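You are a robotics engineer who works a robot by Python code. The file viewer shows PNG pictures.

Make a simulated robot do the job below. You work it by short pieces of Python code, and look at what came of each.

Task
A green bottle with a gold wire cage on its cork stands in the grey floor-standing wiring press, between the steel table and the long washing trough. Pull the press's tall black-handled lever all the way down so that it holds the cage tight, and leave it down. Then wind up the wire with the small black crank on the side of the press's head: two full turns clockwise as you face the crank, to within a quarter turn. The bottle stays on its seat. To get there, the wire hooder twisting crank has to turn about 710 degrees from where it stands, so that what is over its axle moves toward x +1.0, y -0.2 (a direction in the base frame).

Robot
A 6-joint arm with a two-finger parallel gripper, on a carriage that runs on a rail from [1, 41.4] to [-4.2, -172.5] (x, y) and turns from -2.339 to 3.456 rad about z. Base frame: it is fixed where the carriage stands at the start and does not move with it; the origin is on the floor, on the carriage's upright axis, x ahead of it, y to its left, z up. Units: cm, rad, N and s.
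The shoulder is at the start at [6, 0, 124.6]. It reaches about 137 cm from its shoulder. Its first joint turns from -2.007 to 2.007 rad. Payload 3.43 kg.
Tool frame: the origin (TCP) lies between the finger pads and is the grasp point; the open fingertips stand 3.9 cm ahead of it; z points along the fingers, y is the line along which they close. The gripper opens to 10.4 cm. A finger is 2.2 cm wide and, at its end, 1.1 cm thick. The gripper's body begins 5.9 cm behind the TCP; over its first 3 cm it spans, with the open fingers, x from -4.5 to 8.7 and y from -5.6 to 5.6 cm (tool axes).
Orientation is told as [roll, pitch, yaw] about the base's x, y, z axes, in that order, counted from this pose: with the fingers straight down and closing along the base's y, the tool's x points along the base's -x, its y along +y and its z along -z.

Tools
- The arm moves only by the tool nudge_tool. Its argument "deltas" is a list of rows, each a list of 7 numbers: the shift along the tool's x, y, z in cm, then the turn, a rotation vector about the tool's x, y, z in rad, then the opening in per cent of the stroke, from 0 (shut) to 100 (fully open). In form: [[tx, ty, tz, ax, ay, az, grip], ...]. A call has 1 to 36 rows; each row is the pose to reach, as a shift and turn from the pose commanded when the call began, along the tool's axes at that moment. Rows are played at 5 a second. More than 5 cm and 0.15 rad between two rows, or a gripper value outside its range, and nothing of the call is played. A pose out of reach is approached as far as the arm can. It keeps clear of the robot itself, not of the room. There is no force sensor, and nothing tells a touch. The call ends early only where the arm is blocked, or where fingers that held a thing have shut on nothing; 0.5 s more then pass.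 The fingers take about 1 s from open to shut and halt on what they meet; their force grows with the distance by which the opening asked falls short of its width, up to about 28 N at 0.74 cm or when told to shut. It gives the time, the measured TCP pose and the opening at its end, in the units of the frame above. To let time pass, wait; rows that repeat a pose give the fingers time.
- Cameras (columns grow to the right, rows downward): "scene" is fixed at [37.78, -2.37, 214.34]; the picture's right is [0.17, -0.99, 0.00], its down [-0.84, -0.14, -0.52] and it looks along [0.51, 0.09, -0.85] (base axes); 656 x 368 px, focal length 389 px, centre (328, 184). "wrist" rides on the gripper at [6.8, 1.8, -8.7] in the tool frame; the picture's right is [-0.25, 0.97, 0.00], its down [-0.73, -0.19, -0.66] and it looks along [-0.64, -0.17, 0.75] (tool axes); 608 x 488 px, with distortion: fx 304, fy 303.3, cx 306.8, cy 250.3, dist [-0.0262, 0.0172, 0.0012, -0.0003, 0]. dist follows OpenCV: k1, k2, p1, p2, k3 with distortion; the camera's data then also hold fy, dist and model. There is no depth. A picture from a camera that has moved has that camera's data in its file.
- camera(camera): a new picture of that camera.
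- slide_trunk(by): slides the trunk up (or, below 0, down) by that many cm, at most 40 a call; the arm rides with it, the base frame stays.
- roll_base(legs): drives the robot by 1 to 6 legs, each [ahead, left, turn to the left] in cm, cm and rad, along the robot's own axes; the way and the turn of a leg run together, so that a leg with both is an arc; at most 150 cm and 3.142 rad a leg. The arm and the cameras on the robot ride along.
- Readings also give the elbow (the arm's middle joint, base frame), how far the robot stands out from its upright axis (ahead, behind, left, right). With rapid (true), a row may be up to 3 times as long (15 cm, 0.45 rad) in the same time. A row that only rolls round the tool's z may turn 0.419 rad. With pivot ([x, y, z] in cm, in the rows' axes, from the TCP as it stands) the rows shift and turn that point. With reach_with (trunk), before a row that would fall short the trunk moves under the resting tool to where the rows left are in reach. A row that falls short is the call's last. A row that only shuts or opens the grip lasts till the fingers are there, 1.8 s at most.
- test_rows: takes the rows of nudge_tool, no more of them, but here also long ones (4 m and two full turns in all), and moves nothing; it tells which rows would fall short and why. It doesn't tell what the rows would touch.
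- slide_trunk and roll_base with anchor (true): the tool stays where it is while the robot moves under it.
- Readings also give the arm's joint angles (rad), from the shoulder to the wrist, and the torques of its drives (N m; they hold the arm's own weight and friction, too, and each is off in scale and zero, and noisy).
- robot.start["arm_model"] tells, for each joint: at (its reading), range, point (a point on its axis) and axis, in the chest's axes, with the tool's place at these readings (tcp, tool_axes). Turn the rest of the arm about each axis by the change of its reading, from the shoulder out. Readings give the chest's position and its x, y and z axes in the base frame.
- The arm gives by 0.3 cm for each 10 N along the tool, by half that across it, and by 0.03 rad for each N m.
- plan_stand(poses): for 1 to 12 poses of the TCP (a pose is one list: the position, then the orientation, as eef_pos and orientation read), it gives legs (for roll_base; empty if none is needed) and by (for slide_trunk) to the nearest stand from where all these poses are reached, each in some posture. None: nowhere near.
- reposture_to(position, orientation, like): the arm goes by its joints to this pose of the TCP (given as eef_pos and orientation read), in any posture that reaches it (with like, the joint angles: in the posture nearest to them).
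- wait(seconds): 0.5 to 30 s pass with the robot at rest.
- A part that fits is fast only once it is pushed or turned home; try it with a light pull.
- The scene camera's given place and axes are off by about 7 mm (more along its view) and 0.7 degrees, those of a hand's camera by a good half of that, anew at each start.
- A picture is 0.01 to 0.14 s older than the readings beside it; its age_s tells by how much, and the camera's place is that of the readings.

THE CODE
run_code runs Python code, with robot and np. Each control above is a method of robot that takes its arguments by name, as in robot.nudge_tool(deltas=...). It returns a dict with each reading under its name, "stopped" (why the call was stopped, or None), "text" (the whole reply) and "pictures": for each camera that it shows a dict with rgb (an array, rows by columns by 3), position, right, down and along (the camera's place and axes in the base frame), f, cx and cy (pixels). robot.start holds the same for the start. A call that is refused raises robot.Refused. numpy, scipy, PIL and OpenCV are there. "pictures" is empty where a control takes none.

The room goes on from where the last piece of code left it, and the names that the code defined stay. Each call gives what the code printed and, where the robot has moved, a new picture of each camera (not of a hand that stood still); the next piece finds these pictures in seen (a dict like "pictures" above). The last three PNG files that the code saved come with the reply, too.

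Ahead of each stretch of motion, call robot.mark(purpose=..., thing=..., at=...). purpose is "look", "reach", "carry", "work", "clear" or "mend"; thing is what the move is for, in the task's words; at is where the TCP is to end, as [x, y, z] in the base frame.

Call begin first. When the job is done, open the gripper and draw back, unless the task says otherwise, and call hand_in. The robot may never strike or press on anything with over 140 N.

Request:
begin()

```text
The code runs in /workdir/runs/start0.
time_s: 0.0
eef_pos: [71.69, 17.3, 162.73]
orientation: [0.0, 0.0, 0.002]
width: 10.39
joint angles: [-0.255, 0.257, 0.0, 1.545, 0.0, 1.34, 0.255]
joint torques: [5.87, -33.15, -0.79, -12.51, -0.2, 0.24, 0.12]
elbow: [27.25, 5.62, 190.22]
trunk travel left (down, up): [-86.1, 12.9]
robot x, y, heading: [-0.09, -0.08, 0.001]
stands out: [77.3, 28.8, 64.7, 195.8]
chest position: [0.01, 0.03, 124.58]
chest axes: [[1.0, 0.0, 0.0], [0.0, 1.0, 0.0], [0.0, 0.0, 1.0]]
at 0 s; pictures: scene, wrist
```

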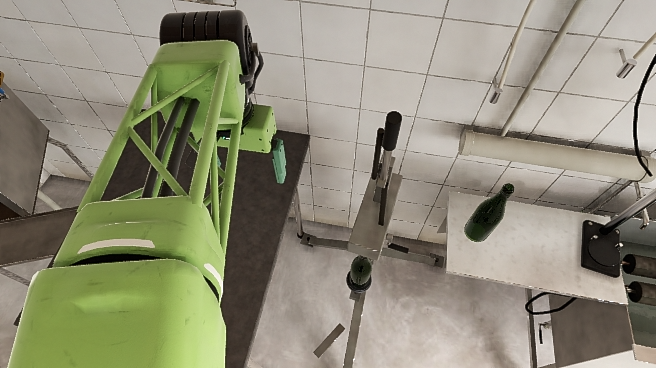

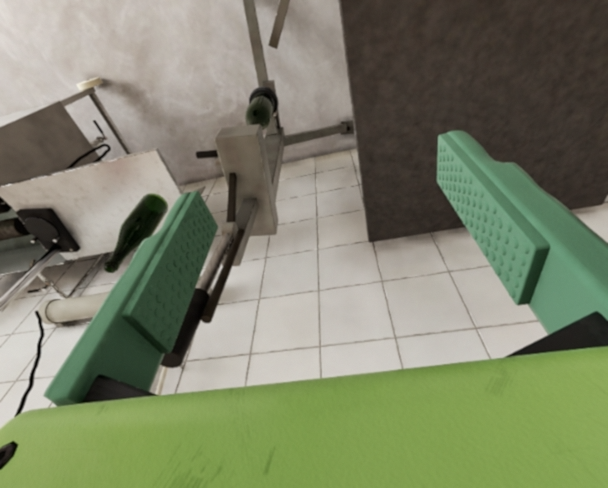

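```python
from PIL import Image
import cv2
s=robot.start
print({k:v for k,v in s.items() if k not in('pictures','text')})
for n,p in s['pictures'].items():
    print(n,{k:v for k,v in p.items() if k!='rgb'})
def crop(p,box,sc,name):
    im=Image.fromarray(np.asarray(p['rgb']).astype('uint8')).crop(box)
    im=im.resize((im.width*sc,im.height*sc),Image.BICUBIC); im.save(name)
P0=s['pictures']
crop(P0['scene'],(290,90,470,368),5,'a.png')
crop(P0['wrist'],(150,60,330,380),4,'b.png')
```

```text
{'stopped': None, 'time_s': 0.0, 'eef_pos': [71.69, 17.3, 162.73], 'orientation': [0.0, 0.0, 0.002], 'width': 10.39, 'joint angles': [-0.255, 0.257, 0.0, 1.545, 0.0, 1.34, 0.255], 'joint torques': [5.87, -33.15, -0.79, -12.51, -0.2, 0.24, 0.12], 'elbow': [27.25, 5.62, 190.22], 'trunk travel left (down, up)': [-86.1, 12.9], 'robot x, y, heading': [-0.09, -0.08, 0.001], 'stands out': [77.3, 28.8, 64.7, 195.8], 'chest position': [0.01, 0.03, 124.58], 'chest axes': [[1.0, 0.0, 0.0], [0.0, 1.0, 0.0], [0.0, 0.0, 1.0]], 'arm_model': {'at': [-0.25552, 0.25674, 0.0, 1.54479, 0.0, 1.34006, 0.25569], 'range': [[-1.95477, 1.95477], [-0.31416, 2.70526], [0.0, 0.0], [0.03491, 2.56563], [-2.86234, 2.86234], [-2.00713, 2.00713], [-3.00197, 3.00197]], 'point': [[6.0, 0.0, -10.0], [6.0, 0.0, 0.0], [11.09, 1.33, 20.02], [27.3, 5.57, 65.56], [42.19, 9.46, 66.71], [71.65, 17.16, 59.56], [71.65, 17.16, 52.56]], 'axis': [[0.0, 0.0, -1.0], [-0.2528, 0.9675, 0.0], [0.0, 0.0, 0.0], [-0.2528, 0.9675, 0.0], [0.9419, 0.2461, -0.2287], [-0.2528, 0.9675, 0.0], [0.0001, 0.0, -1.0]], 'slides': [False, False, False, False, False, False, False], 'tcp': [71.65, 17.16, 38.11], 'tool_axes': [[-1.0, 0.0, -0.0001], [0.0, 1.0, 0.0], [0.0001, 0.0, -1.0]]}}
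scene {'position': array([ 37.78,  -2.37, 214.34]), 'right': array([ 0.1672, -0.9859,  0.    ]), 'down': array([-0.8409, -0.1426, -0.5221]), 'along': array([ 0.5147,  0.0873, -0.8529]), 'f': 389.0, 'cx': 328.0, 'cy': 184.0, 'age_s': 0.106}
wrist {'position': array([ 64.86,  19.13, 171.29]), 'right': array([2.533e-01, 9.674e-01, 2.000e-04]), 'down': array([ 0.7291, -0.1911,  0.6572]), 'along': array([ 0.6358, -0.1664, -0.7537]), 'f': 304.0, 'cx': 306.8, 'cy': 250.3, 'fy': 303.3, 'dist': array([-0.0262,  0.0172,  0.0012, -0.0003,  0.    ]), 'model': 'radial', 'age_s': 0.113}
at 0 s; pictures: a.png, b.png
```

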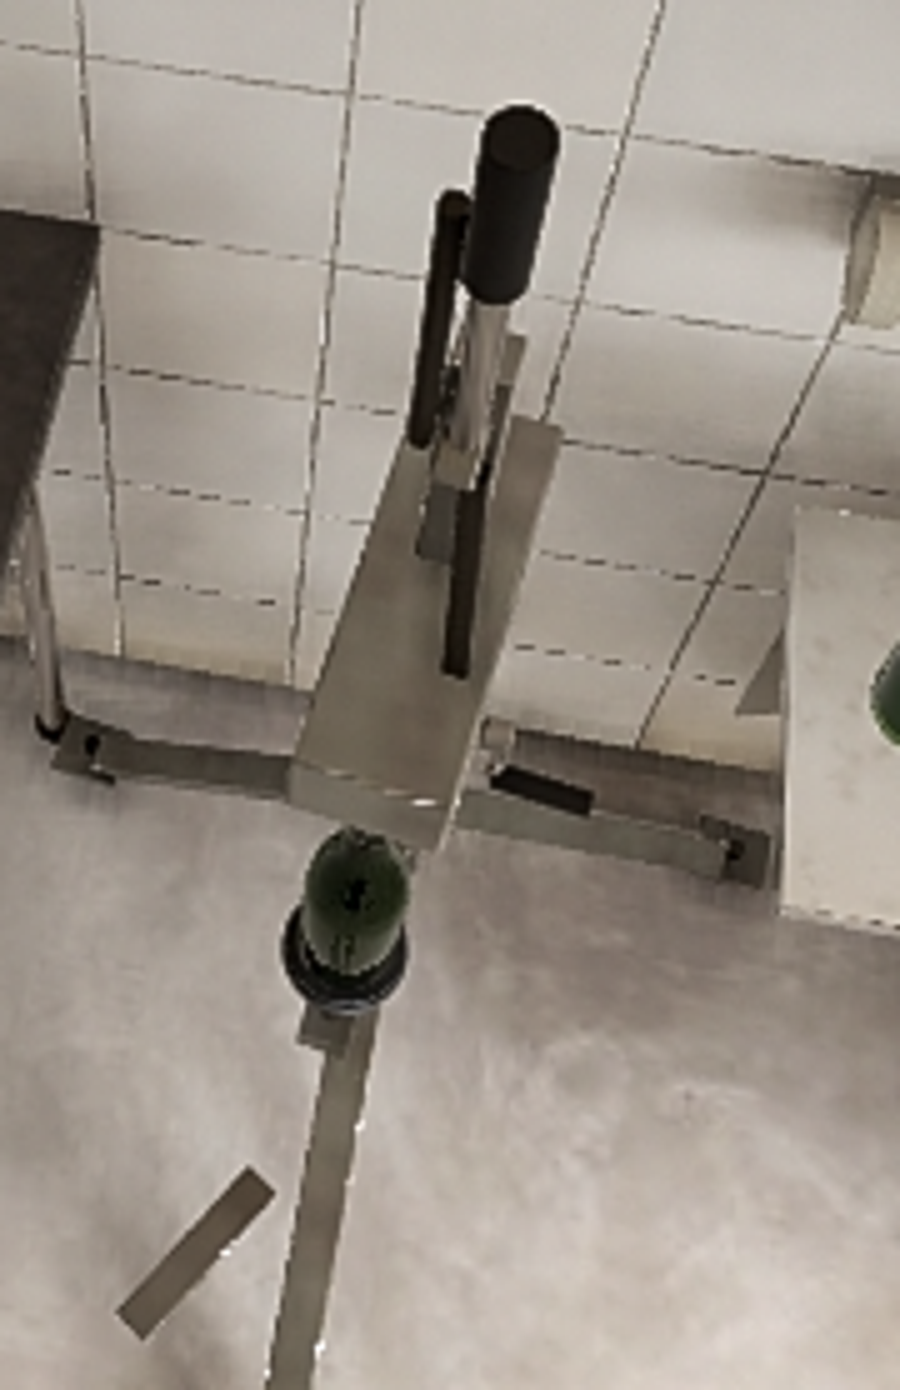

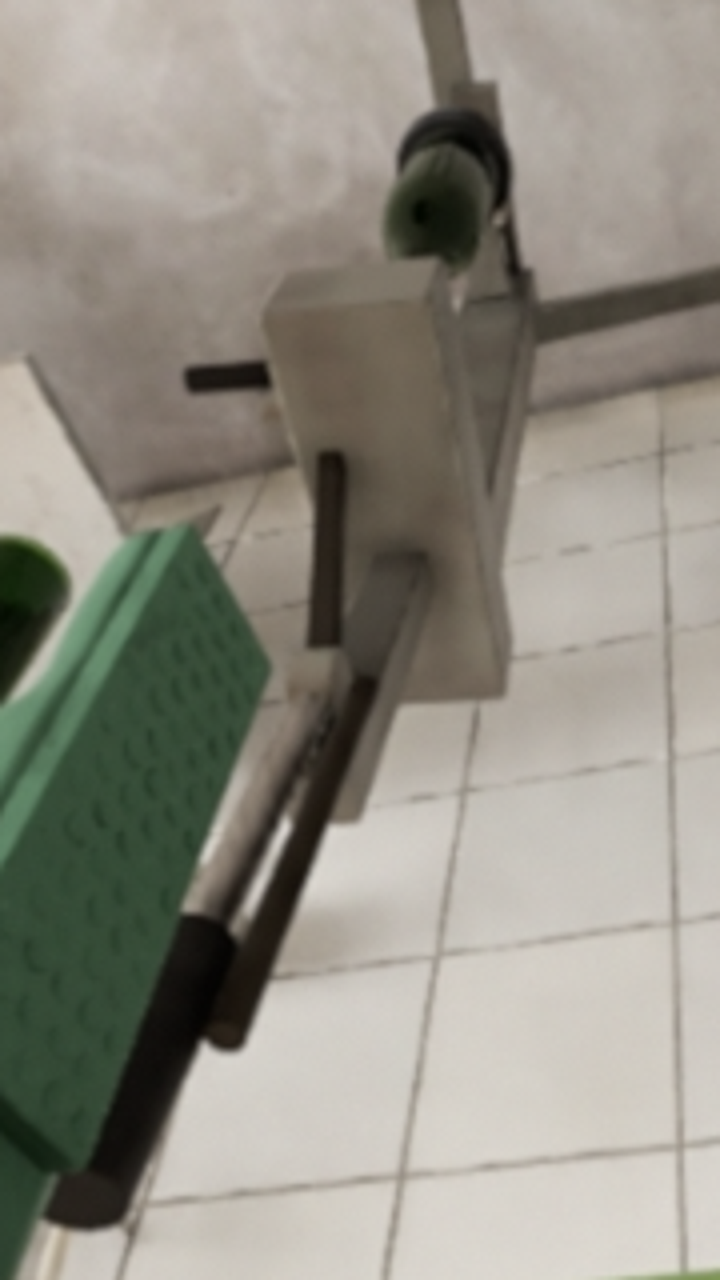

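```python
def ray(p,u,v):
    if 'dist' in p:
        K=np.array([[p['f'],0,p['cx']],[0,p['fy'],p['cy']],[0,0,1.]])
        x,y=cv2.undistortPoints(np.array([[[u,v]]],float),K,np.array(p['dist']))[0,0]
    else:
        x,y=(u-p['cx'])/p['f'],(v-p['cy'])/p['f']
    d=x*np.array(p['right'])+y*np.array(p['down'])+np.array(p['along'])
    return np.array(p['position'],float),d/np.linalg.norm(d)
def tri(*rs):
    A=sum(np.eye(3)-np.outer(d,d) for o,d in rs); b=sum((np.eye(3)-np.outer(d,d))@o for o,d in rs)
    X=np.linalg.solve(A,b)
    return X,[round(float(np.linalg.norm(np.cross(X-o,d))),2) for o,d in rs]
def proj(p,X):
    X=np.atleast_2d(X)-np.array(p['position'])
    c=np.stack([X@p['right'],X@p['down'],X@p['along']],1)
    if 'dist' in p:
        K=np.array([[p['f'],0,p['cx']],[0,p['fy'],p['cy']],[0,0,1.]])
        return cv2.projectPoints(c,np.zeros(3),np.zeros(3),K,np.array(p['dist']))[0][:,0]
    return np.stack([c[:,0]/c[:,2]*p['f']+p['cx'],c[:,1]/c[:,2]*p['f']+p['cy']],1)
np.set_printoptions(precision=2,suppress=True)
S=lambda X,Y: ray(P0['scene'],290+X/5-.5,90+Y/5-.5)
W=lambda X,Y: ray(P0['wrist'],150+X/4-.5,60+Y/4-.5)
pts={'handle top':((520,140),(87,1203)),'handle bottom':((497,285),(205,935)),'rod top':((455,203),(226,1033)),
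'head front R':((463,795),(264,314)),'head front L':((293,762),(430,300)),'head back L':((412,408),(505,696)),
'crank tip':((592,803),(186,379)),'link end':((456,675),(331,455)),'hub':((458,470),(315,665)),'post base':((418,553),(425,555)),'post top':((510,340),(345,820))}
for k,(a,b) in pts.items(): print(k,*tri(S(*a),W(*b)))
crop(P0['scene'],(340,160,420,270),10,'a.png')
crop(P0['wrist'],(180,110,290,290),7,'b.png')
```

```text
handle top [ 94.9   -6.74 151.3 ] [0.35, 0.35]
handle bottom [ 97.02  -7.37 138.3 ] [0.25, 0.25]
rod top [ 96.8   -4.69 144.01] [0.09, 0.09]
head front R [ 88.07 -11.45  93.66] [0.9, 0.9]
head front L [89.19 -0.36 93.83] [0.15, 0.15]
head back L [117.97  -4.99  96.33] [0.75, 0.75]
crank tip [ 92.19 -21.05  87.46] [0.31, 0.31]
link end [ 97.06 -10.42  94.74] [0.01, 0.01]
hub [ 99.09  -7.73 117.28] [0.03, 0.03]
post base [105.86  -6.86  95.21] [0.06, 0.06]
post top [108.17  -9.74 119.21] [0.53, 0.53]
at 0 s; pictures: a.png, b.png
```

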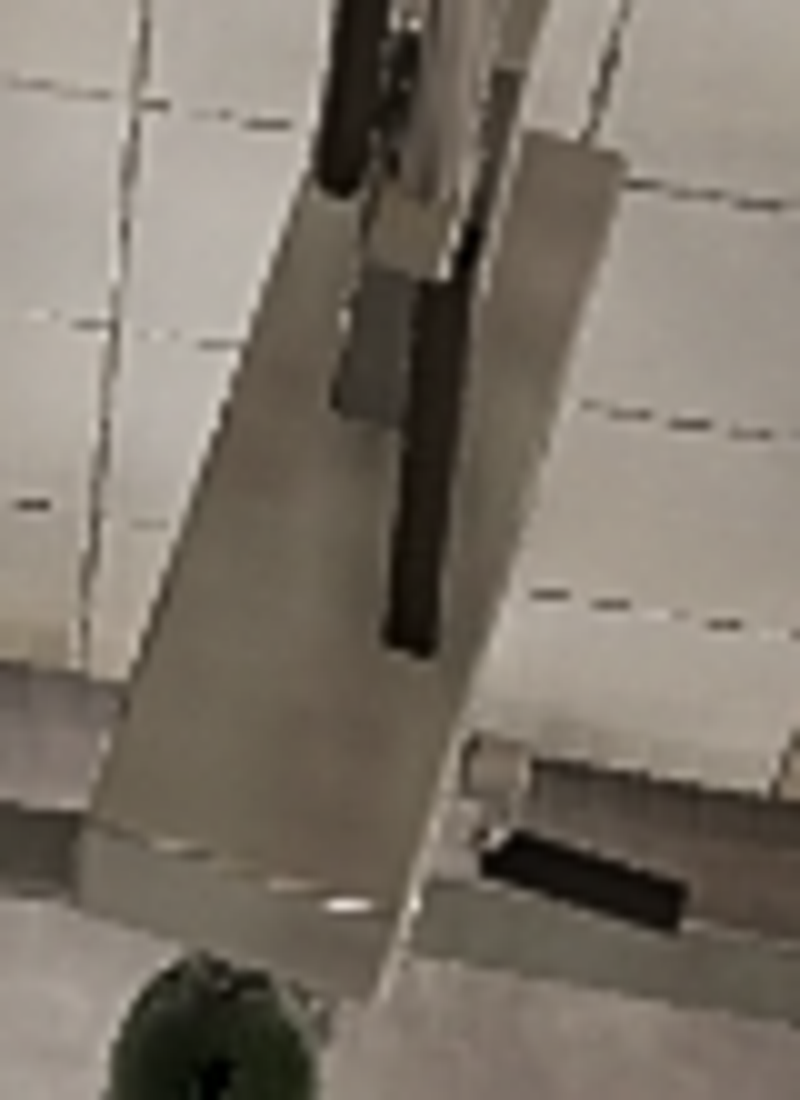

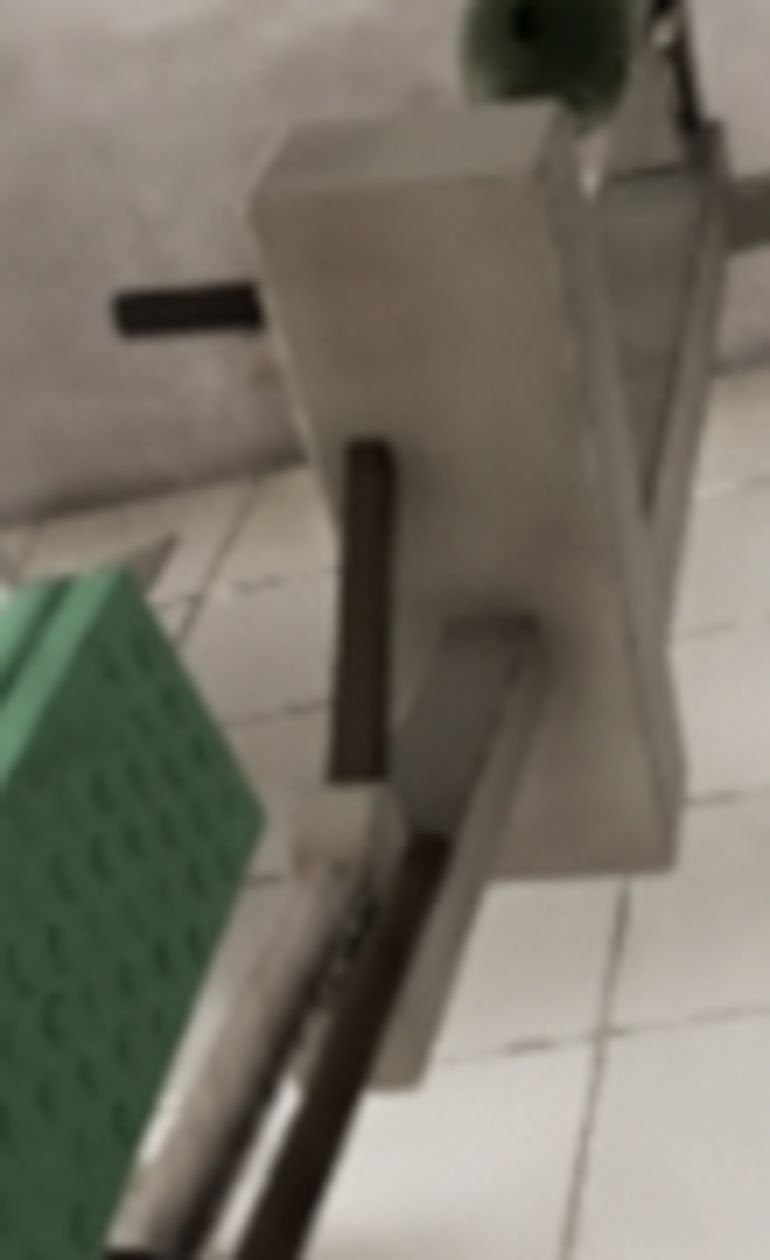

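```python
crop(P0['scene'],(430,150,656,330),5,'a.png')
crop(P0['wrist'],(0,120,220,330),5,'b.png')
```

```text
at 0 s; pictures: a.png, b.png
```

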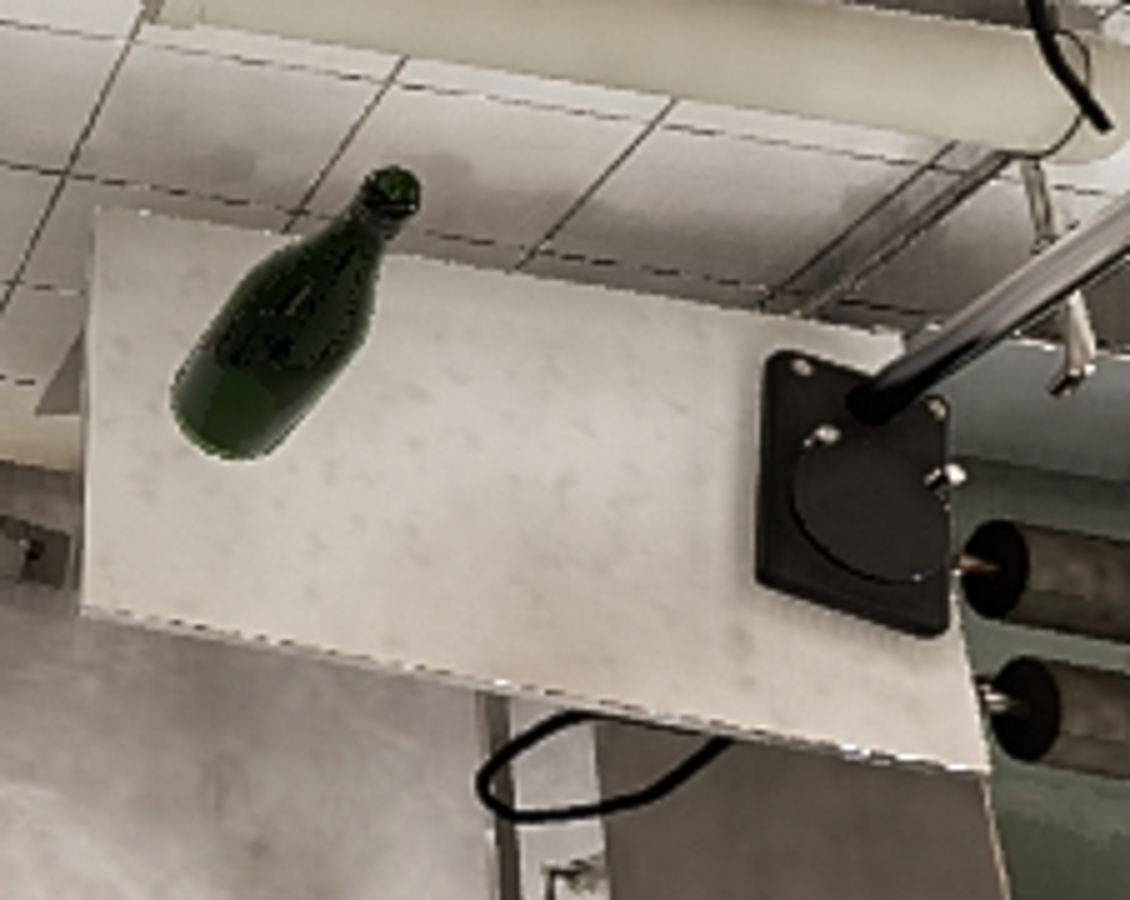

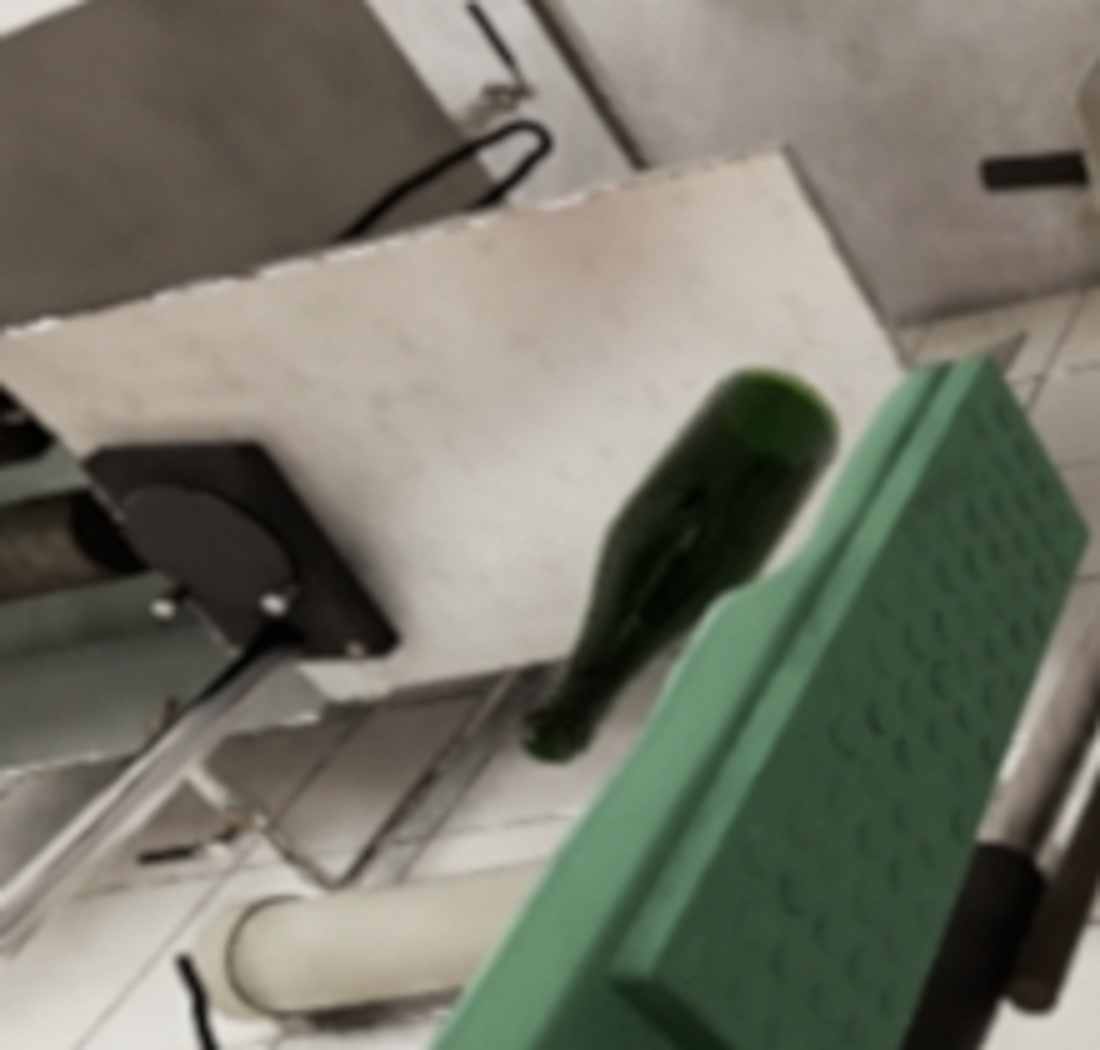

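```python
S2=lambda X,Y: ray(P0['scene'],430+X/5-.5,150+Y/5-.5)
W2=lambda X,Y: ray(P0['wrist'],0+X/5-.5,120+Y/5-.5)
for k,(a,b) in {'corner':((82,607),(781,148)),'bottle top':((392,192),(555,735)),'bottle base':((232,408),(778,418)),'back corner':((902,335),(332,700)),'pole base':((868,405),(280,635))}.items(): print(k,*tri(S2(*a),W2(*b)))
def onz(r,z): o,d=r; return o+d*(z-o[2])/d[2]
print(onz(S2(97,207),85),onz(S2(988,770),85))
print('wall base',onz(S(120,660),0),onz(S(640,752),0))
print('feet',onz(S(92,745),3),onz(S(735,850),3))
print('steel table',tri(ray(P0['scene'],309.5,135),ray(P0['wrist'],369,241)))
from scipy.spatial.transform import Rotation as Ro
from scipy.optimize import least_squares
AM=s['arm_model']
def fk(q):
    R=np.eye(3);t=np.zeros(3);pts=[]
    for i in range(7):
        p=np.array(AM['point'][i]);a=np.array(AM['axis'][i])
        pts.append(R@p+t)
        if np.linalg.norm(a)<.5: continue
        Ri=Ro.from_rotvec(a/np.linalg.norm(a)*(q[i]-AM['at'][i])).as_matrix()
        t=R@(p-Ri@p)+t;R=R@Ri
    return R@np.array(AM['tcp'])+t,R@np.array(AM['tool_axes']).T,np.array(pts)
idx=[0,1,3,4,5,6]
def ik(p,R,q0,chest=(0,0,124.6),head=0):
    H=Ro.from_euler('z',head).as_matrix()
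    pl=H.T@(np.array(p)-chest);Rl=H.T@R
    def f(x):
        q=np.zeros(7);q[idx]=x;a,b,_=fk(q)
        return np.r_[a-pl,30*Ro.from_matrix(b@Rl.T).as_rotvec()]
    r=least_squares(f,np.array(q0)[idx],method='lm');q=np.zeros(7);q[idx]=r.x
    rg=np.array(AM['range'])[idx];m=np.minimum(r.x-rg[:,0],rg[:,1]-r.x)
    return q,r.cost,m.min(),(fk(q)[2]@H.T+chest)
yaw=-0.2
U=np.array([np.cos(yaw),np.sin(yaw),0]);V=np.array([-np.sin(yaw),np.cos(yaw),0]);Z=np.array([0,0,1.])
def frame(x,z):
    z=z/np.linalg.norm(z);x=x-z*(x@z);x/=np.linalg.norm(x);return np.stack([x,np.cross(z,x),z],1)
for q0 in ([0.3,.6,0,1.3,1.6,1.6,0],[0.3,.6,0,1.3,-1.6,-1.6,0]):
  q=q0
  for a in np.radians([8,30,60,90,110]):
    d=Z*np.cos(a)-U*np.sin(a);p=np.array([99,-7.7,117])+30*d
    q,c,m,pt=ik(p,frame(d,V),q);print(p,q,round(c,3),round(m,2),pt[3],pt[5])
```

```text
corner [ 89.83 -36.    79.9 ] [0.29, 0.29]
bottle top [106.14 -45.84 113.45] [0.21, 0.21]
bottle base [106.84 -46.69  80.83] [0.33, 0.33]
back corner [121.09 -96.93  81.43] [0.46, 0.46]
pole base [112.04 -90.32  85.61] [0.53, 0.53]
[120.55 -35.62  85.  ] [ 86.91 -93.58  85.  ]
wall base [139.2   23.81   0.  ] [137.64 -39.33   0.  ]
feet [126.38  24.62   3.  ] [125.96 -50.07   3.  ]
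steel table (array([140.94,  23.32,  82.32]), [0.34, 0.34])
[ 94.91  -6.87 146.71] [0.32 0.75 0.   1.5  1.5  1.66 0.75] 0.0 0.34 [ 53.87 -15.77 171.96] [ 90.65 -27.89 146.71]
[ 84.3   -4.72 142.98] [0.33 0.66 0.   1.81 1.47 1.65 0.14] 0.0 0.35 [ 49.59 -15.15 176.11] [ 80.04 -25.74 142.98]
[ 73.54  -2.54 132.  ] [ 0.36  0.71  0.    2.11  1.42  1.62 -0.72] 0.0 0.39 [ 51.3  -16.86 174.06] [ 69.28 -23.56 132.  ]
[ 69.6   -1.74 117.  ] [ 0.37  0.92  0.    2.2   1.4   1.58 -1.54] 0.0 0.37 [ 59.8  -20.63 162.85] [ 65.34 -22.76 117.  ]
[ 71.37  -2.1  106.74] [ 0.36  1.08  0.    2.11  1.41  1.56 -1.97] 0.0 0.44 [ 65.01 -22.32 152.92] [ 67.11 -23.12 106.74]
[ 94.91  -6.87 146.71] [ 0.32  0.75  0.    1.5  -1.65 -1.66 -2.39] 0.0 0.34 [ 53.87 -15.77 171.96] [ 90.65 -27.89 146.71]
[ 84.3   -4.72 142.98] [ 0.33  0.66  0.    1.81 -1.68 -1.65 -3.  ] 0.0 0.0 [ 49.59 -15.15 176.11] [ 80.04 -25.74 142.98]
[ 73.54  -2.54 132.  ] [ 0.36  0.71  0.    2.11 -1.72 -1.62 -3.86] 0.0 -0.86 [ 51.3  -16.87 174.06] [ 69.28 -23.56 132.  ]
[ 69.6   -1.74 117.  ] [ 0.37  0.92  0.    2.2  -1.74 -1.58 -4.68] 0.0 -1.68 [ 59.8  -20.64 162.85] [ 65.34 -22.76 117.  ]
[ 71.37  -2.1  106.74] [ 0.36  1.08  0.    2.11 -1.73 -1.56 -5.11] 0.0 -2.11 [ 65.01 -22.33 152.92] [ 67.11 -23.12 106.74]
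at 0 s; pictures: none, as the robot has not moved
```

```python
from scipy.spatial.transform import Slerp
R0=np.diag([-1.,1,-1])
def pose(r): return np.array(r['eef_pos'],float),Ro.from_euler('xyz',r['orientation']).as_matrix()@R0
cmd=list(pose(s)); last=s; log=[]
def rows(path):
    p0,Rc=cmd
    return [[*map(float,Rc.T@(p-p0)),*map(float,Ro.from_matrix(Rc.T@R).as_rotvec()),float(g)] for p,R,g in path]
def go(path):
    global last
    r=robot.nudge_tool(deltas=rows(path)); last=r
    cmd[0],cmd[1]=np.array(path[-1][0]),np.array(path[-1][1])
    p,R=pose(r); log.append((cmd[0].copy(),cmd[1].copy(),r))
    print('t',r['time_s'],'stopped',r['stopped'],'pos',p,'err',p-cmd[0],'roterr',np.round(Ro.from_matrix(R@cmd[1].T).as_rotvec(),3).tolist(),'w',r['width'],'\n  q',r['joint angles'],'tau',r['joint torques'],'chest',r['chest position'])
    if r['stopped']: print(r['text'])
    return r
def bez(ctrl,R1,g0,g1,step=3.5,rstep=.11,ease=True):
    c=np.array([cmd[0]]+list(ctrl),float)
    def B(t):
        x=c
        while len(x)>1: x=x[:-1]*(1-t)+x[1:]*t
        return x[0]
    sl=Slerp([0,1],Ro.from_matrix([cmd[1],R1]));ang=Ro.from_matrix(cmd[1].T@R1).magnitude()
    for n in range(2,200):
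        ts=np.linspace(0,1,n+1)
        if ease: ts=.5*ts+.5*(ts*ts*(3-2*ts))
        ps=np.array([B(t) for t in ts])
        if np.linalg.norm(np.diff(ps,axis=0),axis=1).max()<=step and np.diff(ts).max()*ang<=rstep: break
    return [(ps[i],sl(ts[i]).as_matrix(),g0+(g1-g0)*ts[i]) for i in range(1,n+1)]
a=np.radians(8);d=Z*np.cos(a)-U*np.sin(a)
G=np.array([95.6,-6.9,147.]);pre=G-16*V
path=bez([[72,-20,160],pre],frame(d,V),100,100,step=4.2,rstep=.13)
print(len(path));print(robot.test_rows(deltas=rows(path))['text'])
robot.mark(purpose='reach',thing="the press's tall black-handled lever",at=G.tolist())
r=go(path)
```

```text
21
would fall short: row 12, 13, 14, 15, 16, 17, 18, 19, 20, 21 (row 12: the arm would meet the robot's body; short by 2.2 cm and 0.105 rad; no clear posture reaches the last pose from here; with reach_with the robot looks for a place from which the rows are in reach)
t 2.9 stopped None pos [ 77.75 -13.08 156.72] err [-14.67   9.5    9.72] roterr [-0.645, -0.454, 0.572] w 10.39 
  q [0.37, 0.501, 0.0, 1.456, 0.717, 1.766, 0.29] tau [5.61, -45.97, -0.89, -11.28, 0.46, 0.87, 0.11] chest [0.02, 0.03, 124.58]
at 3 s; pictures: scene, wrist
```

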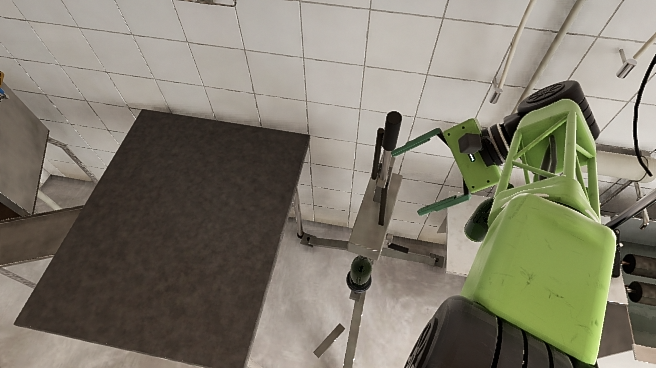

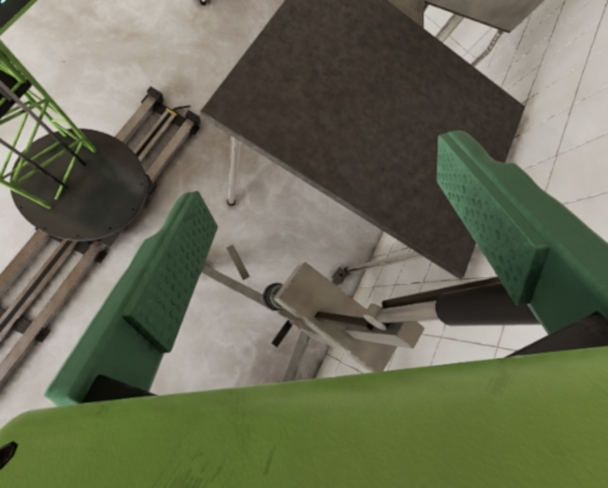

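```python
print(r['text'])
cmd[:]=pose(r)
P1=dict(seen)
crop(P1['wrist'],(250,240,480,390),6,'a.png')
def test(path): return robot.test_rows(deltas=rows(path))
print(test([(G,frame(d,V),100)]))
for off in (16,12,8,4,0):
  for lean in (0,.2,.4):
    z=V*np.cos(lean)+U*np.sin(lean);Rr=frame(d,z);p=G-off*z
    q,c,m,pt=ik(p,Rr,[0.3,.6,0,1.3,1.6,1.6,0])
    print(off,lean,q,test([(p,Rr,100)])['text'][:150])
```

```text
time_s: 2.9
eef_pos: [77.75, -13.08, 156.72]
orientation: [0.623, 0.718, -0.494]
width: 10.39
joint angles: [0.37, 0.501, 0.0, 1.456, 0.717, 1.766, 0.29]
joint torques: [5.61, -45.97, -0.89, -11.28, 0.46, 0.87, 0.11]
elbow: [40.76, -13.21, 183.01]
out of reach, approached as far as the arm can: row 12 (row 12: the arm would meet the robot's body; short by 2.1 cm and 0.105 rad)
joints allow a turn about the tool's z of: [2.618, -3.142]
trunk travel left (down, up): [-86.1, 12.9]
robot x, y, heading: [-0.09, -0.07, 0.001]
stands out: [88.0, 28.8, 64.7, 195.9]
chest position: [0.02, 0.03, 124.58]
chest axes: [[1.0, 0.0001, 0.0], [-0.0001, 1.0, 0.0], [0.0, 0.0, 1.0]]
{'stopped': None, 'text': 'every row is in reach', 'every row is in reach': '', 'pictures': {}}
16 0 [0.49 0.8  0.   1.38 1.4  1.81 0.8 ] would fall short: row 1 (row 1: the arm would meet the robot's body; short by 20.0 cm and 0.977 rad; no clear posture reaches the last pose from here;
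16 0.2 [0.5  0.71 0.   1.59 1.5  1.65 0.7 ] would fall short: row 1 (row 1: the arm would meet the robot's body; short by 17.4 cm and 1.1 rad; no clear posture reaches the last pose from here; w
16 0.4 [0.5  0.62 0.   1.79 1.64 1.51 0.6 ] would fall short: row 1 (row 1: the arm would meet the robot's body; short by 14.9 cm and 1.257 rad; no clear posture reaches the last pose from here;
12 0 [0.45 0.78 0.   1.41 1.42 1.77 0.79] would fall short: row 1 (row 1: the arm would meet the robot's body; short by 19.1 cm and 0.977 rad; no clear posture reaches the last pose from here;
12 0.2 [0.46 0.7  0.   1.6  1.53 1.61 0.7 ] would fall short: row 1 (row 1: the arm would meet the robot's body; short by 17.1 cm and 1.1 rad; no clear posture reaches the last pose from here; w
12 0.4 [0.45 0.63 0.   1.77 1.68 1.47 0.61] would fall short: row 1 (row 1: the arm would meet the robot's body; short by 15.2 cm and 1.257 rad; no clear posture reaches the last pose from here;
8 0 [0.4  0.77 0.   1.44 1.45 1.73 0.78] would fall short: row 1 (row 1: the arm would meet the robot's body; short by 19.0 cm and 0.977 rad; no clear posture reaches the last pose from here;
8 0.2 [0.41 0.7  0.   1.61 1.56 1.58 0.7 ] would fall short: row 1 (row 1: the arm would meet the robot's body; short by 17.7 cm and 1.1 rad; no clear posture reaches the last pose from here; w
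8 0.4 [0.4  0.63 0.   1.76 1.71 1.44 0.61] would fall short: row 1 (row 1: the arm would meet the robot's body; short by 16.5 cm and 1.257 rad; no clear posture reaches the last pose from here;
4 0 [0.36 0.76 0.   1.46 1.47 1.7  0.77] would fall short: row 1 (row 1: the arm would meet the robot's body; short by 19.6 cm and 0.977 rad; another posture of the arm reaches the last pose;
4 0.2 [0.36 0.7  0.   1.6  1.6  1.54 0.7 ] would fall short: row 1 (row 1: the arm would meet the robot's body; short by 19.1 cm and 1.1 rad; another posture of the arm reaches the last pose; w
4 0.4 [0.36 0.64 0.   1.74 1.75 1.4  0.62] would fall short: row 1 (row 1: the arm would meet the robot's body; short by 18.6 cm and 1.257 rad; another posture of the arm reaches the last pose;
0 0 [0.32 0.76 0.   1.48 1.5  1.66 0.76] every row is in reach
0 0.2 [0.32 0.7  0.   1.6  1.63 1.51 0.7 ] would fall short: row 1 (row 1: the arm would meet the robot's body; short by 20.9 cm and 1.082 rad; another posture of the arm reaches the last pose;
0 0.4 [0.31 0.65 0.   1.71 1.78 1.37 0.63] would fall short: row 1 (row 1: the arm would meet the robot's body; short by 21.1 cm and 1.239 rad; another posture of the arm reaches the last pose;
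at 3 s; pictures: scene, wrist, a.png
```

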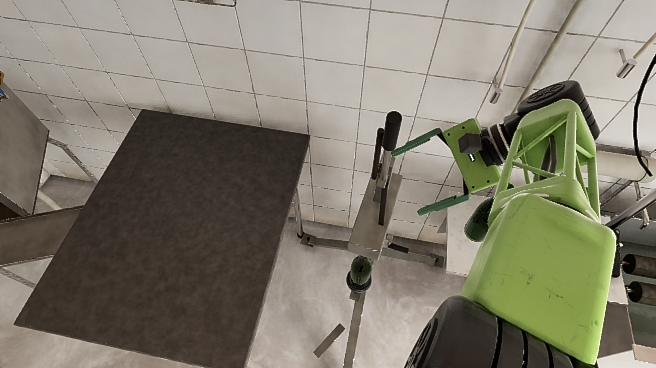

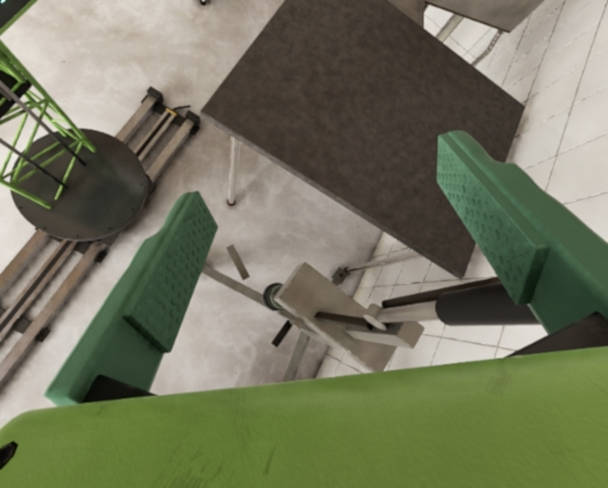

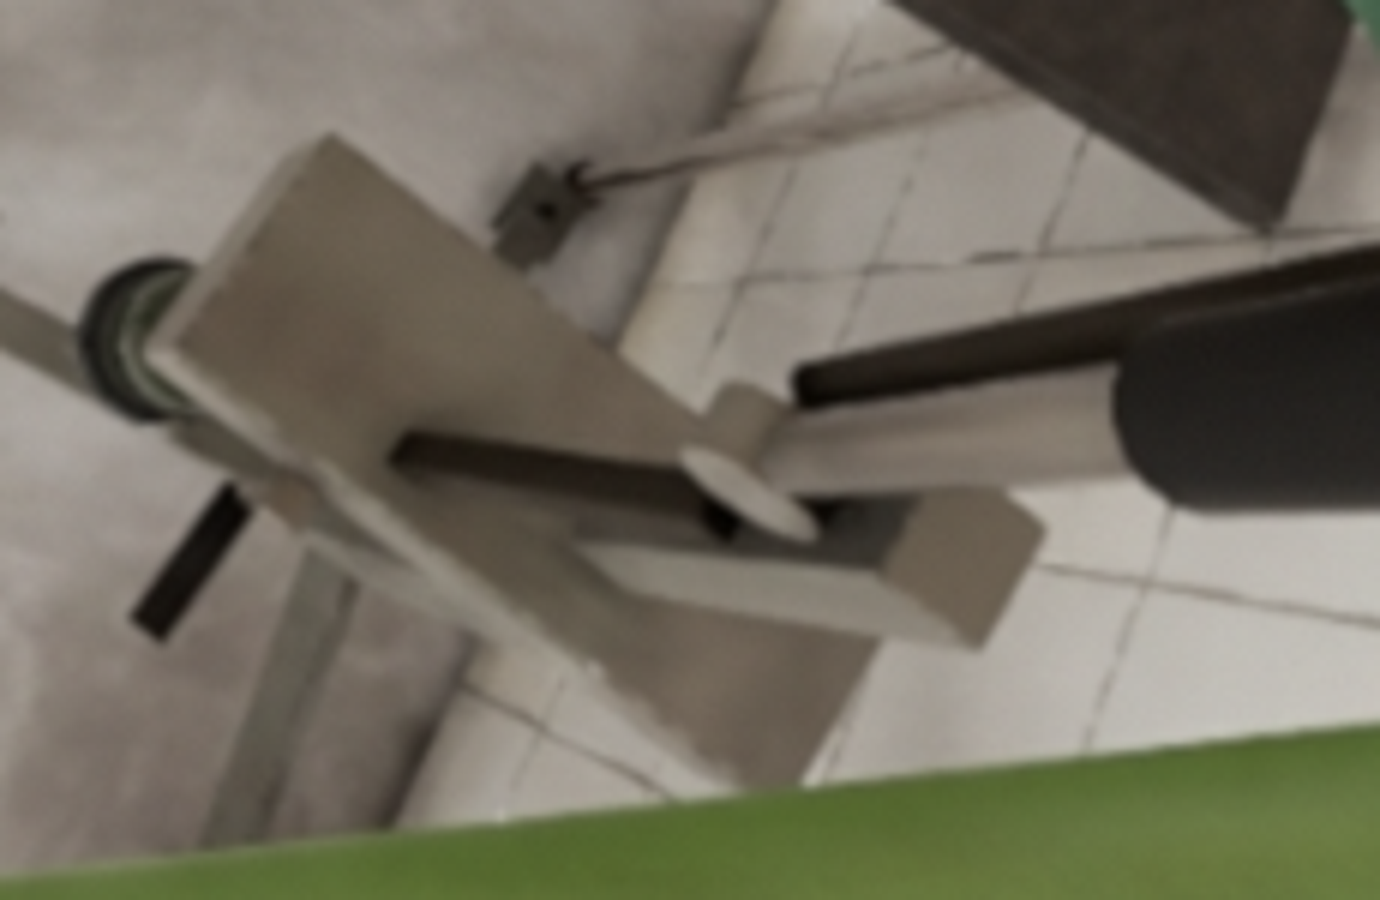

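```python
W1=lambda X,Y: ray(P1['wrist'],250+X/6-.5,240+Y/6-.5)
S3=lambda X,Y: ray(P0['scene'],340+X/10-.5,160+Y/10-.5)
W3=lambda X,Y: ray(P0['wrist'],180+X/7-.5,110+Y/7-.5)
for k,rs in {'crank tip':(S3(683,908),W3(117,315),W1(146,630)),
 'head FL':(S3(88,820),W3(535,172),W1(333,135)),'head FR':(S3(410,912),W3(250,198),W1(168,347)),
 'link end':(S3(410,650),W3(368,445),W1(398,450)),
 'post top BR':(S(527,337),W1(978,650)),
 'hub centre':(S(463,445),W(318,690),W1(772,460)),
 'rod bottom':(S(420,440),W3(425,838),W1(802,388)),
 'handle bottom':(S(497,278),W(205,935),W1(1185,425)),
 'table corner':(ray(P0['scene'],309.5,135),ray(P0['wrist'],369,241),W1(1272,232))}.items():
    print(k,*tri(*rs), 'wrist only',*tri(*rs[-2:]))
for q1 in (.3,.4,.5,.7,1.0,-.4,-.6):
  out=[]
  for q2 in (.3,.6,.9,1.2,1.5):
    p,R,_=fk([q1,q2,0,1.3,.7,1.5,.3]);t=test([(p+[0,0,124.6],R,100)])['text']
    out.append('ok' if 'every' in t else 'alt' if 'another posture' in t else 'NO')
  print(q1,out)
crop(P1['wrist'],(260,290,340,370),12,'a.png')
```

```text
crank tip [ 92.09 -20.63  88.12] [0.4, 0.33, 0.48] wrist only [ 91.97 -20.32  88.51] [0.35, 0.35]
head FL [88.37  0.05 96.65] [0.55, 0.37, 0.6] wrist only [88.35  0.33 96.86] [0.41, 0.41]
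head FR [ 86.68 -10.41  96.3 ] [0.81, 0.45, 0.42] wrist only [ 86.56 -10.02  96.17] [0.14, 0.14]
link end [96.47 -9.88 96.32] [0.42, 0.14, 0.47] wrist only [96.41 -9.63 96.77] [0.26, 0.26]
post top BR [104.18 -10.2  124.99] [0.43, 0.43] wrist only [104.18 -10.2  124.99] [0.43, 0.43]
hub centre [ 99.88  -7.45 119.14] [0.35, 0.33, 0.57] wrist only [ 99.86  -7.26 119.32] [0.43, 0.43]
rod bottom [100.16  -5.02 118.61] [0.31, 0.35, 0.58] wrist only [100.17  -4.87 118.76] [0.45, 0.45]
handle bottom [ 97.    -7.08 139.01] [0.43, 0.26, 0.62] wrist only [ 97.13  -6.92 139.12] [0.42, 0.42]
table corner [139.28  23.11  84.78] [0.64, 0.23, 0.57] wrist only [139.79  23.41  84.55] [0.28, 0.28]
0.3 ['ok', 'ok', 'ok', 'ok', 'ok']
0.4 ['NO', 'NO', 'NO', 'NO', 'NO']
0.5 ['NO', 'NO', 'NO', 'NO', 'NO']
0.7 ['NO', 'NO', 'NO', 'NO', 'NO']
1.0 ['NO', 'NO', 'NO', 'NO', 'NO']
-0.4 ['NO', 'NO', 'NO', 'NO', 'NO']
-0.6 ['NO', 'NO', 'NO', 'NO', 'NO']
at 3 s; pictures: scene, wrist, a.png
```

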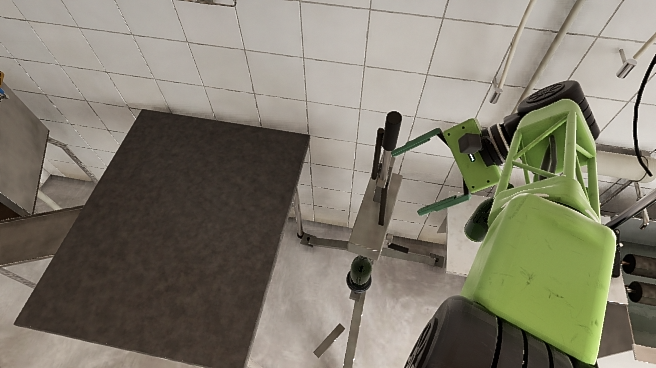

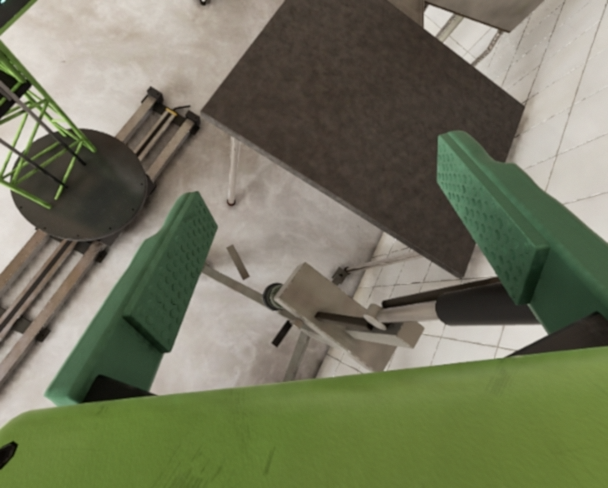

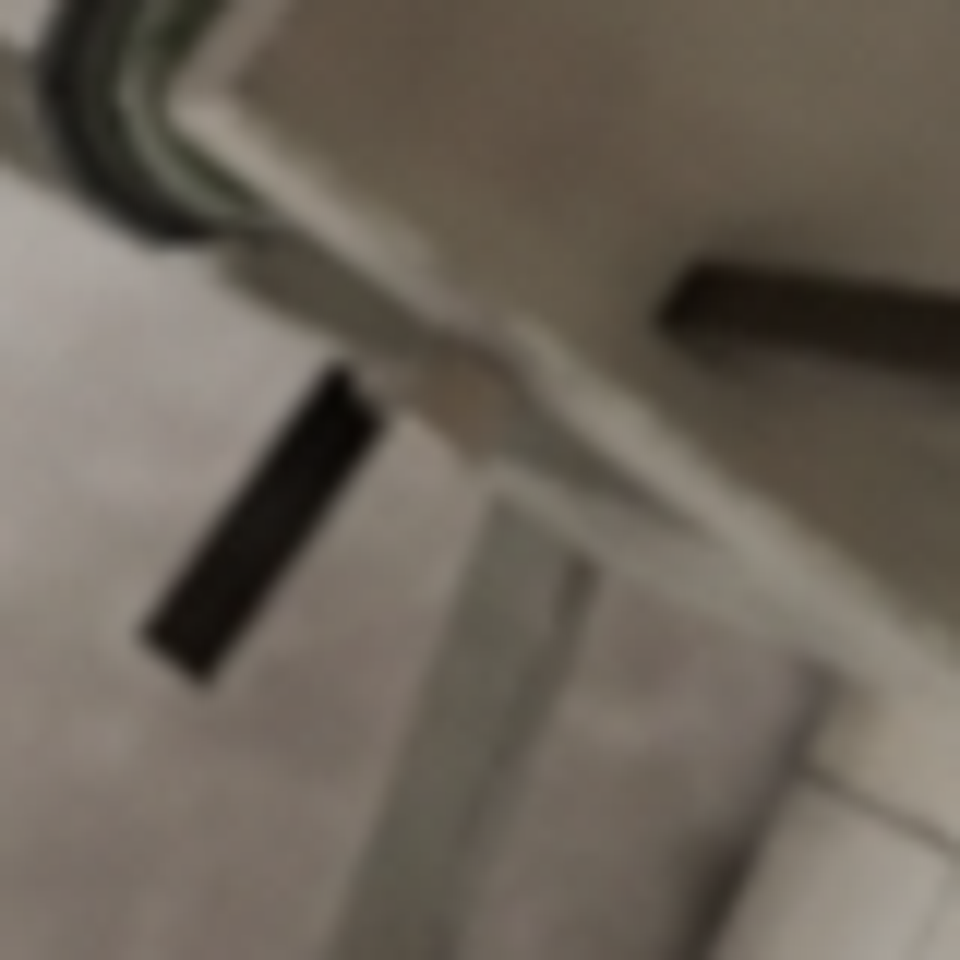

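```python
print('cable',tri(ray(P0['scene'],650,174),ray(P0['wrist'],37,312)))
robot.mark(purpose='reach',thing="the press's tall black-handled lever",at=G.tolist())
r=robot.roll_base(legs=[[-0.39,-16,0]]);print(r['text']);last=r
cmd[:]=pose(r)
def safego(path):
    t=test(path)['text']
    if 'every row' not in t: print('NOT MOVED',t);return None
    return go(path)
pre=G-15*V
r=safego(bez([[88,-28,149],pre],frame(d,V),100,100,step=4,rstep=.13))
```

```text
cable (array([125.92, -97.47, 104.06]), [0.39, 0.39])
time_s: 4.7
eef_pos: [77.4, -28.98, 156.63]
orientation: [0.623, 0.718, -0.494]
width: 10.39
joint angles: [0.37, 0.501, 0.0, 1.456, 0.717, 1.766, 0.29]
joint torques: [5.73, -46.8, -0.99, -11.65, 0.57, 0.99, 0.11]
elbow: [40.28, -29.25, 182.68]
trunk travel left (down, up): [-86.1, 12.9]
robot x, y, heading: [-0.23, -15.99, -0.002]
stands out: [88.0, 28.8, 80.6, 179.9]
chest position: [-0.41, -15.99, 124.53]
chest axes: [[1.0, -0.0003, 0.0], [0.0003, 1.0, 0.0001], [0.0, -0.0001, 1.0]]
NOT MOVED would fall short: row 1, 2, 3, 4 (row 1: the arm would meet the robot's body; short by 1.1 cm and 0.035 rad; another posture of the arm reaches the last pose; with reach_with the robot looks for a place from which the rows are in reach)
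at 5 s; pictures: scene, wrist
```

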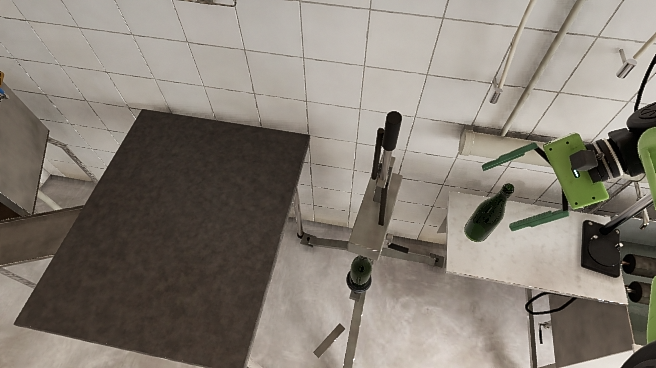

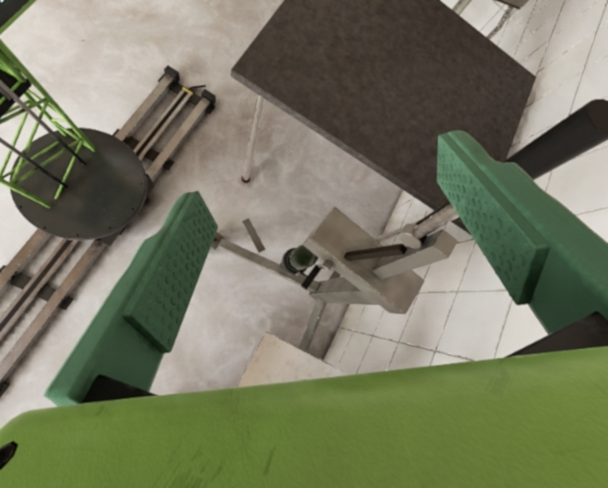

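```python
P2=dict(seen)
crop(P2['wrist'],(270,190,470,330),7,'a.png')
pre=G-14*V
r=safego(bez([[87,-22.5,149],pre],frame(d,V),100,100,step=4,rstep=.13))
```

```text
t 7.3 stopped None pos [ 92.97 -20.7  147.18] err [ 0.15 -0.08  0.18] roterr [-0.001, -0.002, -0.003] w 10.39 
  q [0.302, 0.717, 0.0, 1.562, 1.506, 1.646, 0.719] tau [6.48, -54.65, -0.64, -10.14, 0.64, 1.03, 0.09] chest [-0.42, -16.03, 124.53]
at 7 s; pictures: scene, wrist, a.png
```

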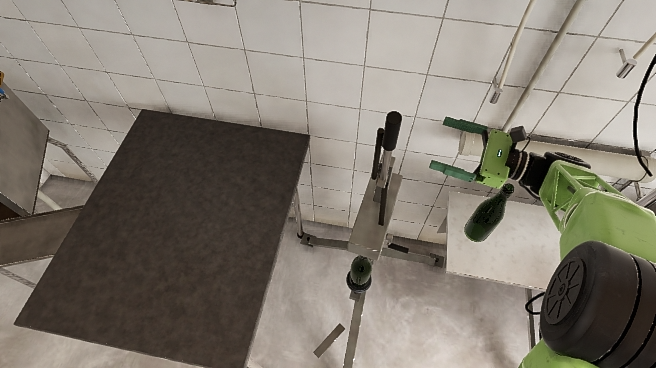

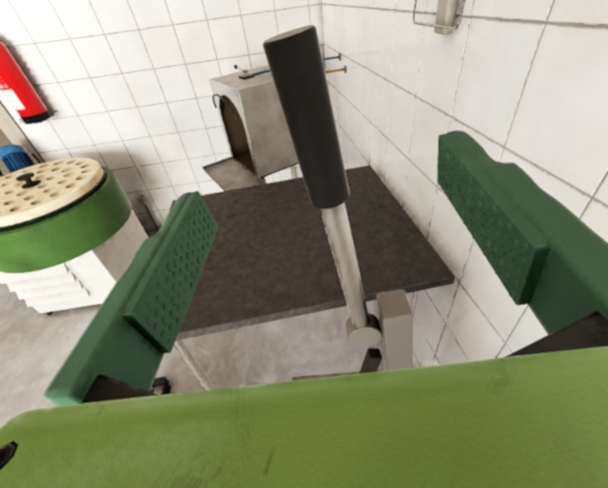

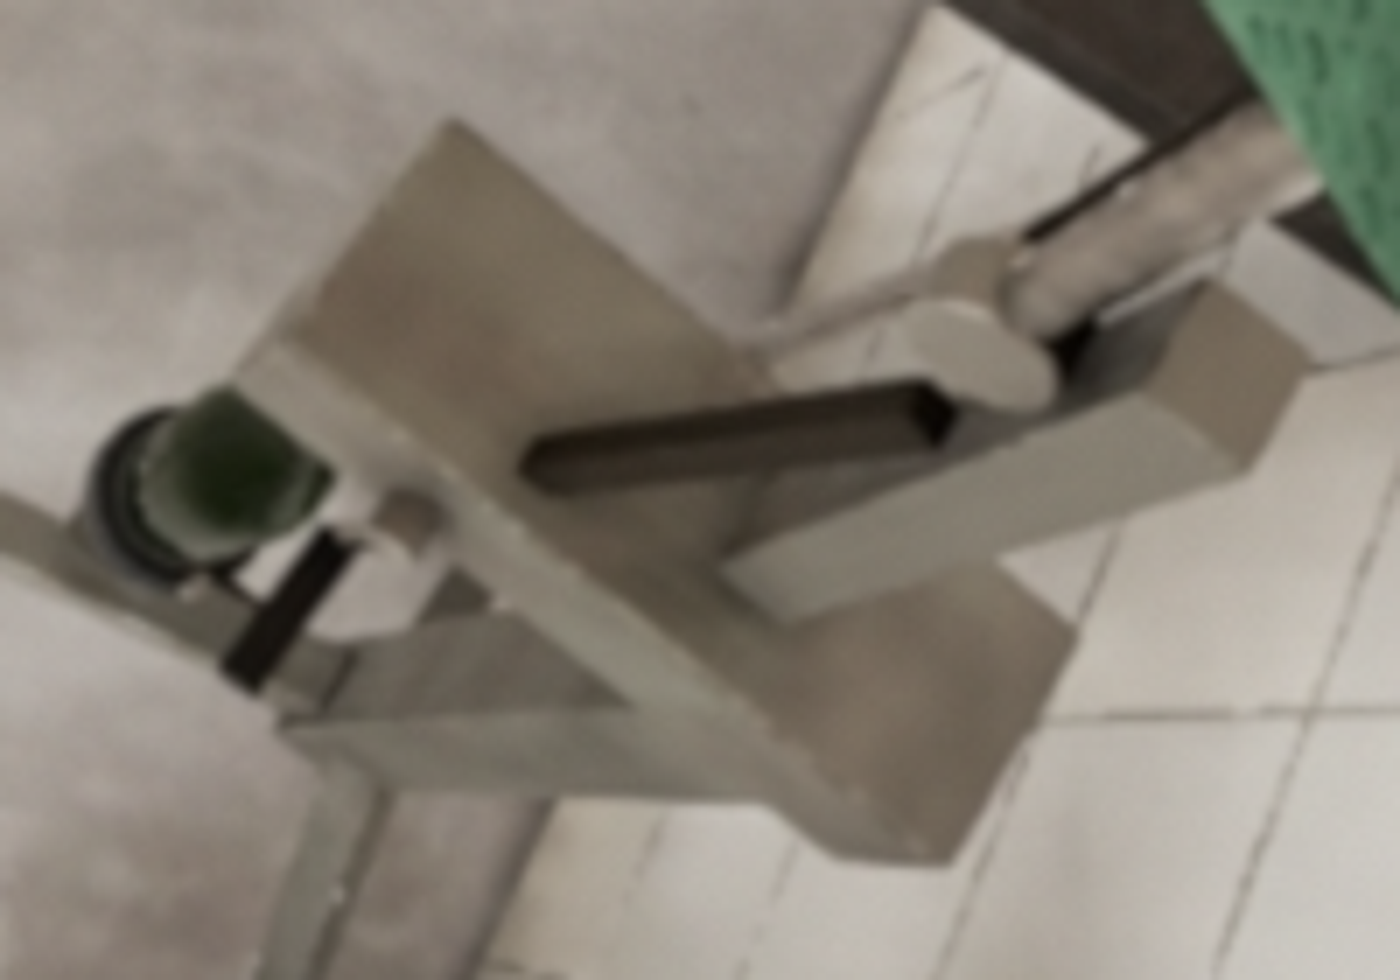

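```python
P3=dict(seen)
crop(P3['wrist'],(320,280,430,380),10,'a.png')
crop(P3['wrist'],(240,10,380,230),5,'b.png')
crop(P2['wrist'],(490,80,608,200),8,'c.png')
```

```text
at 7 s; pictures: a.png, b.png, c.png
```

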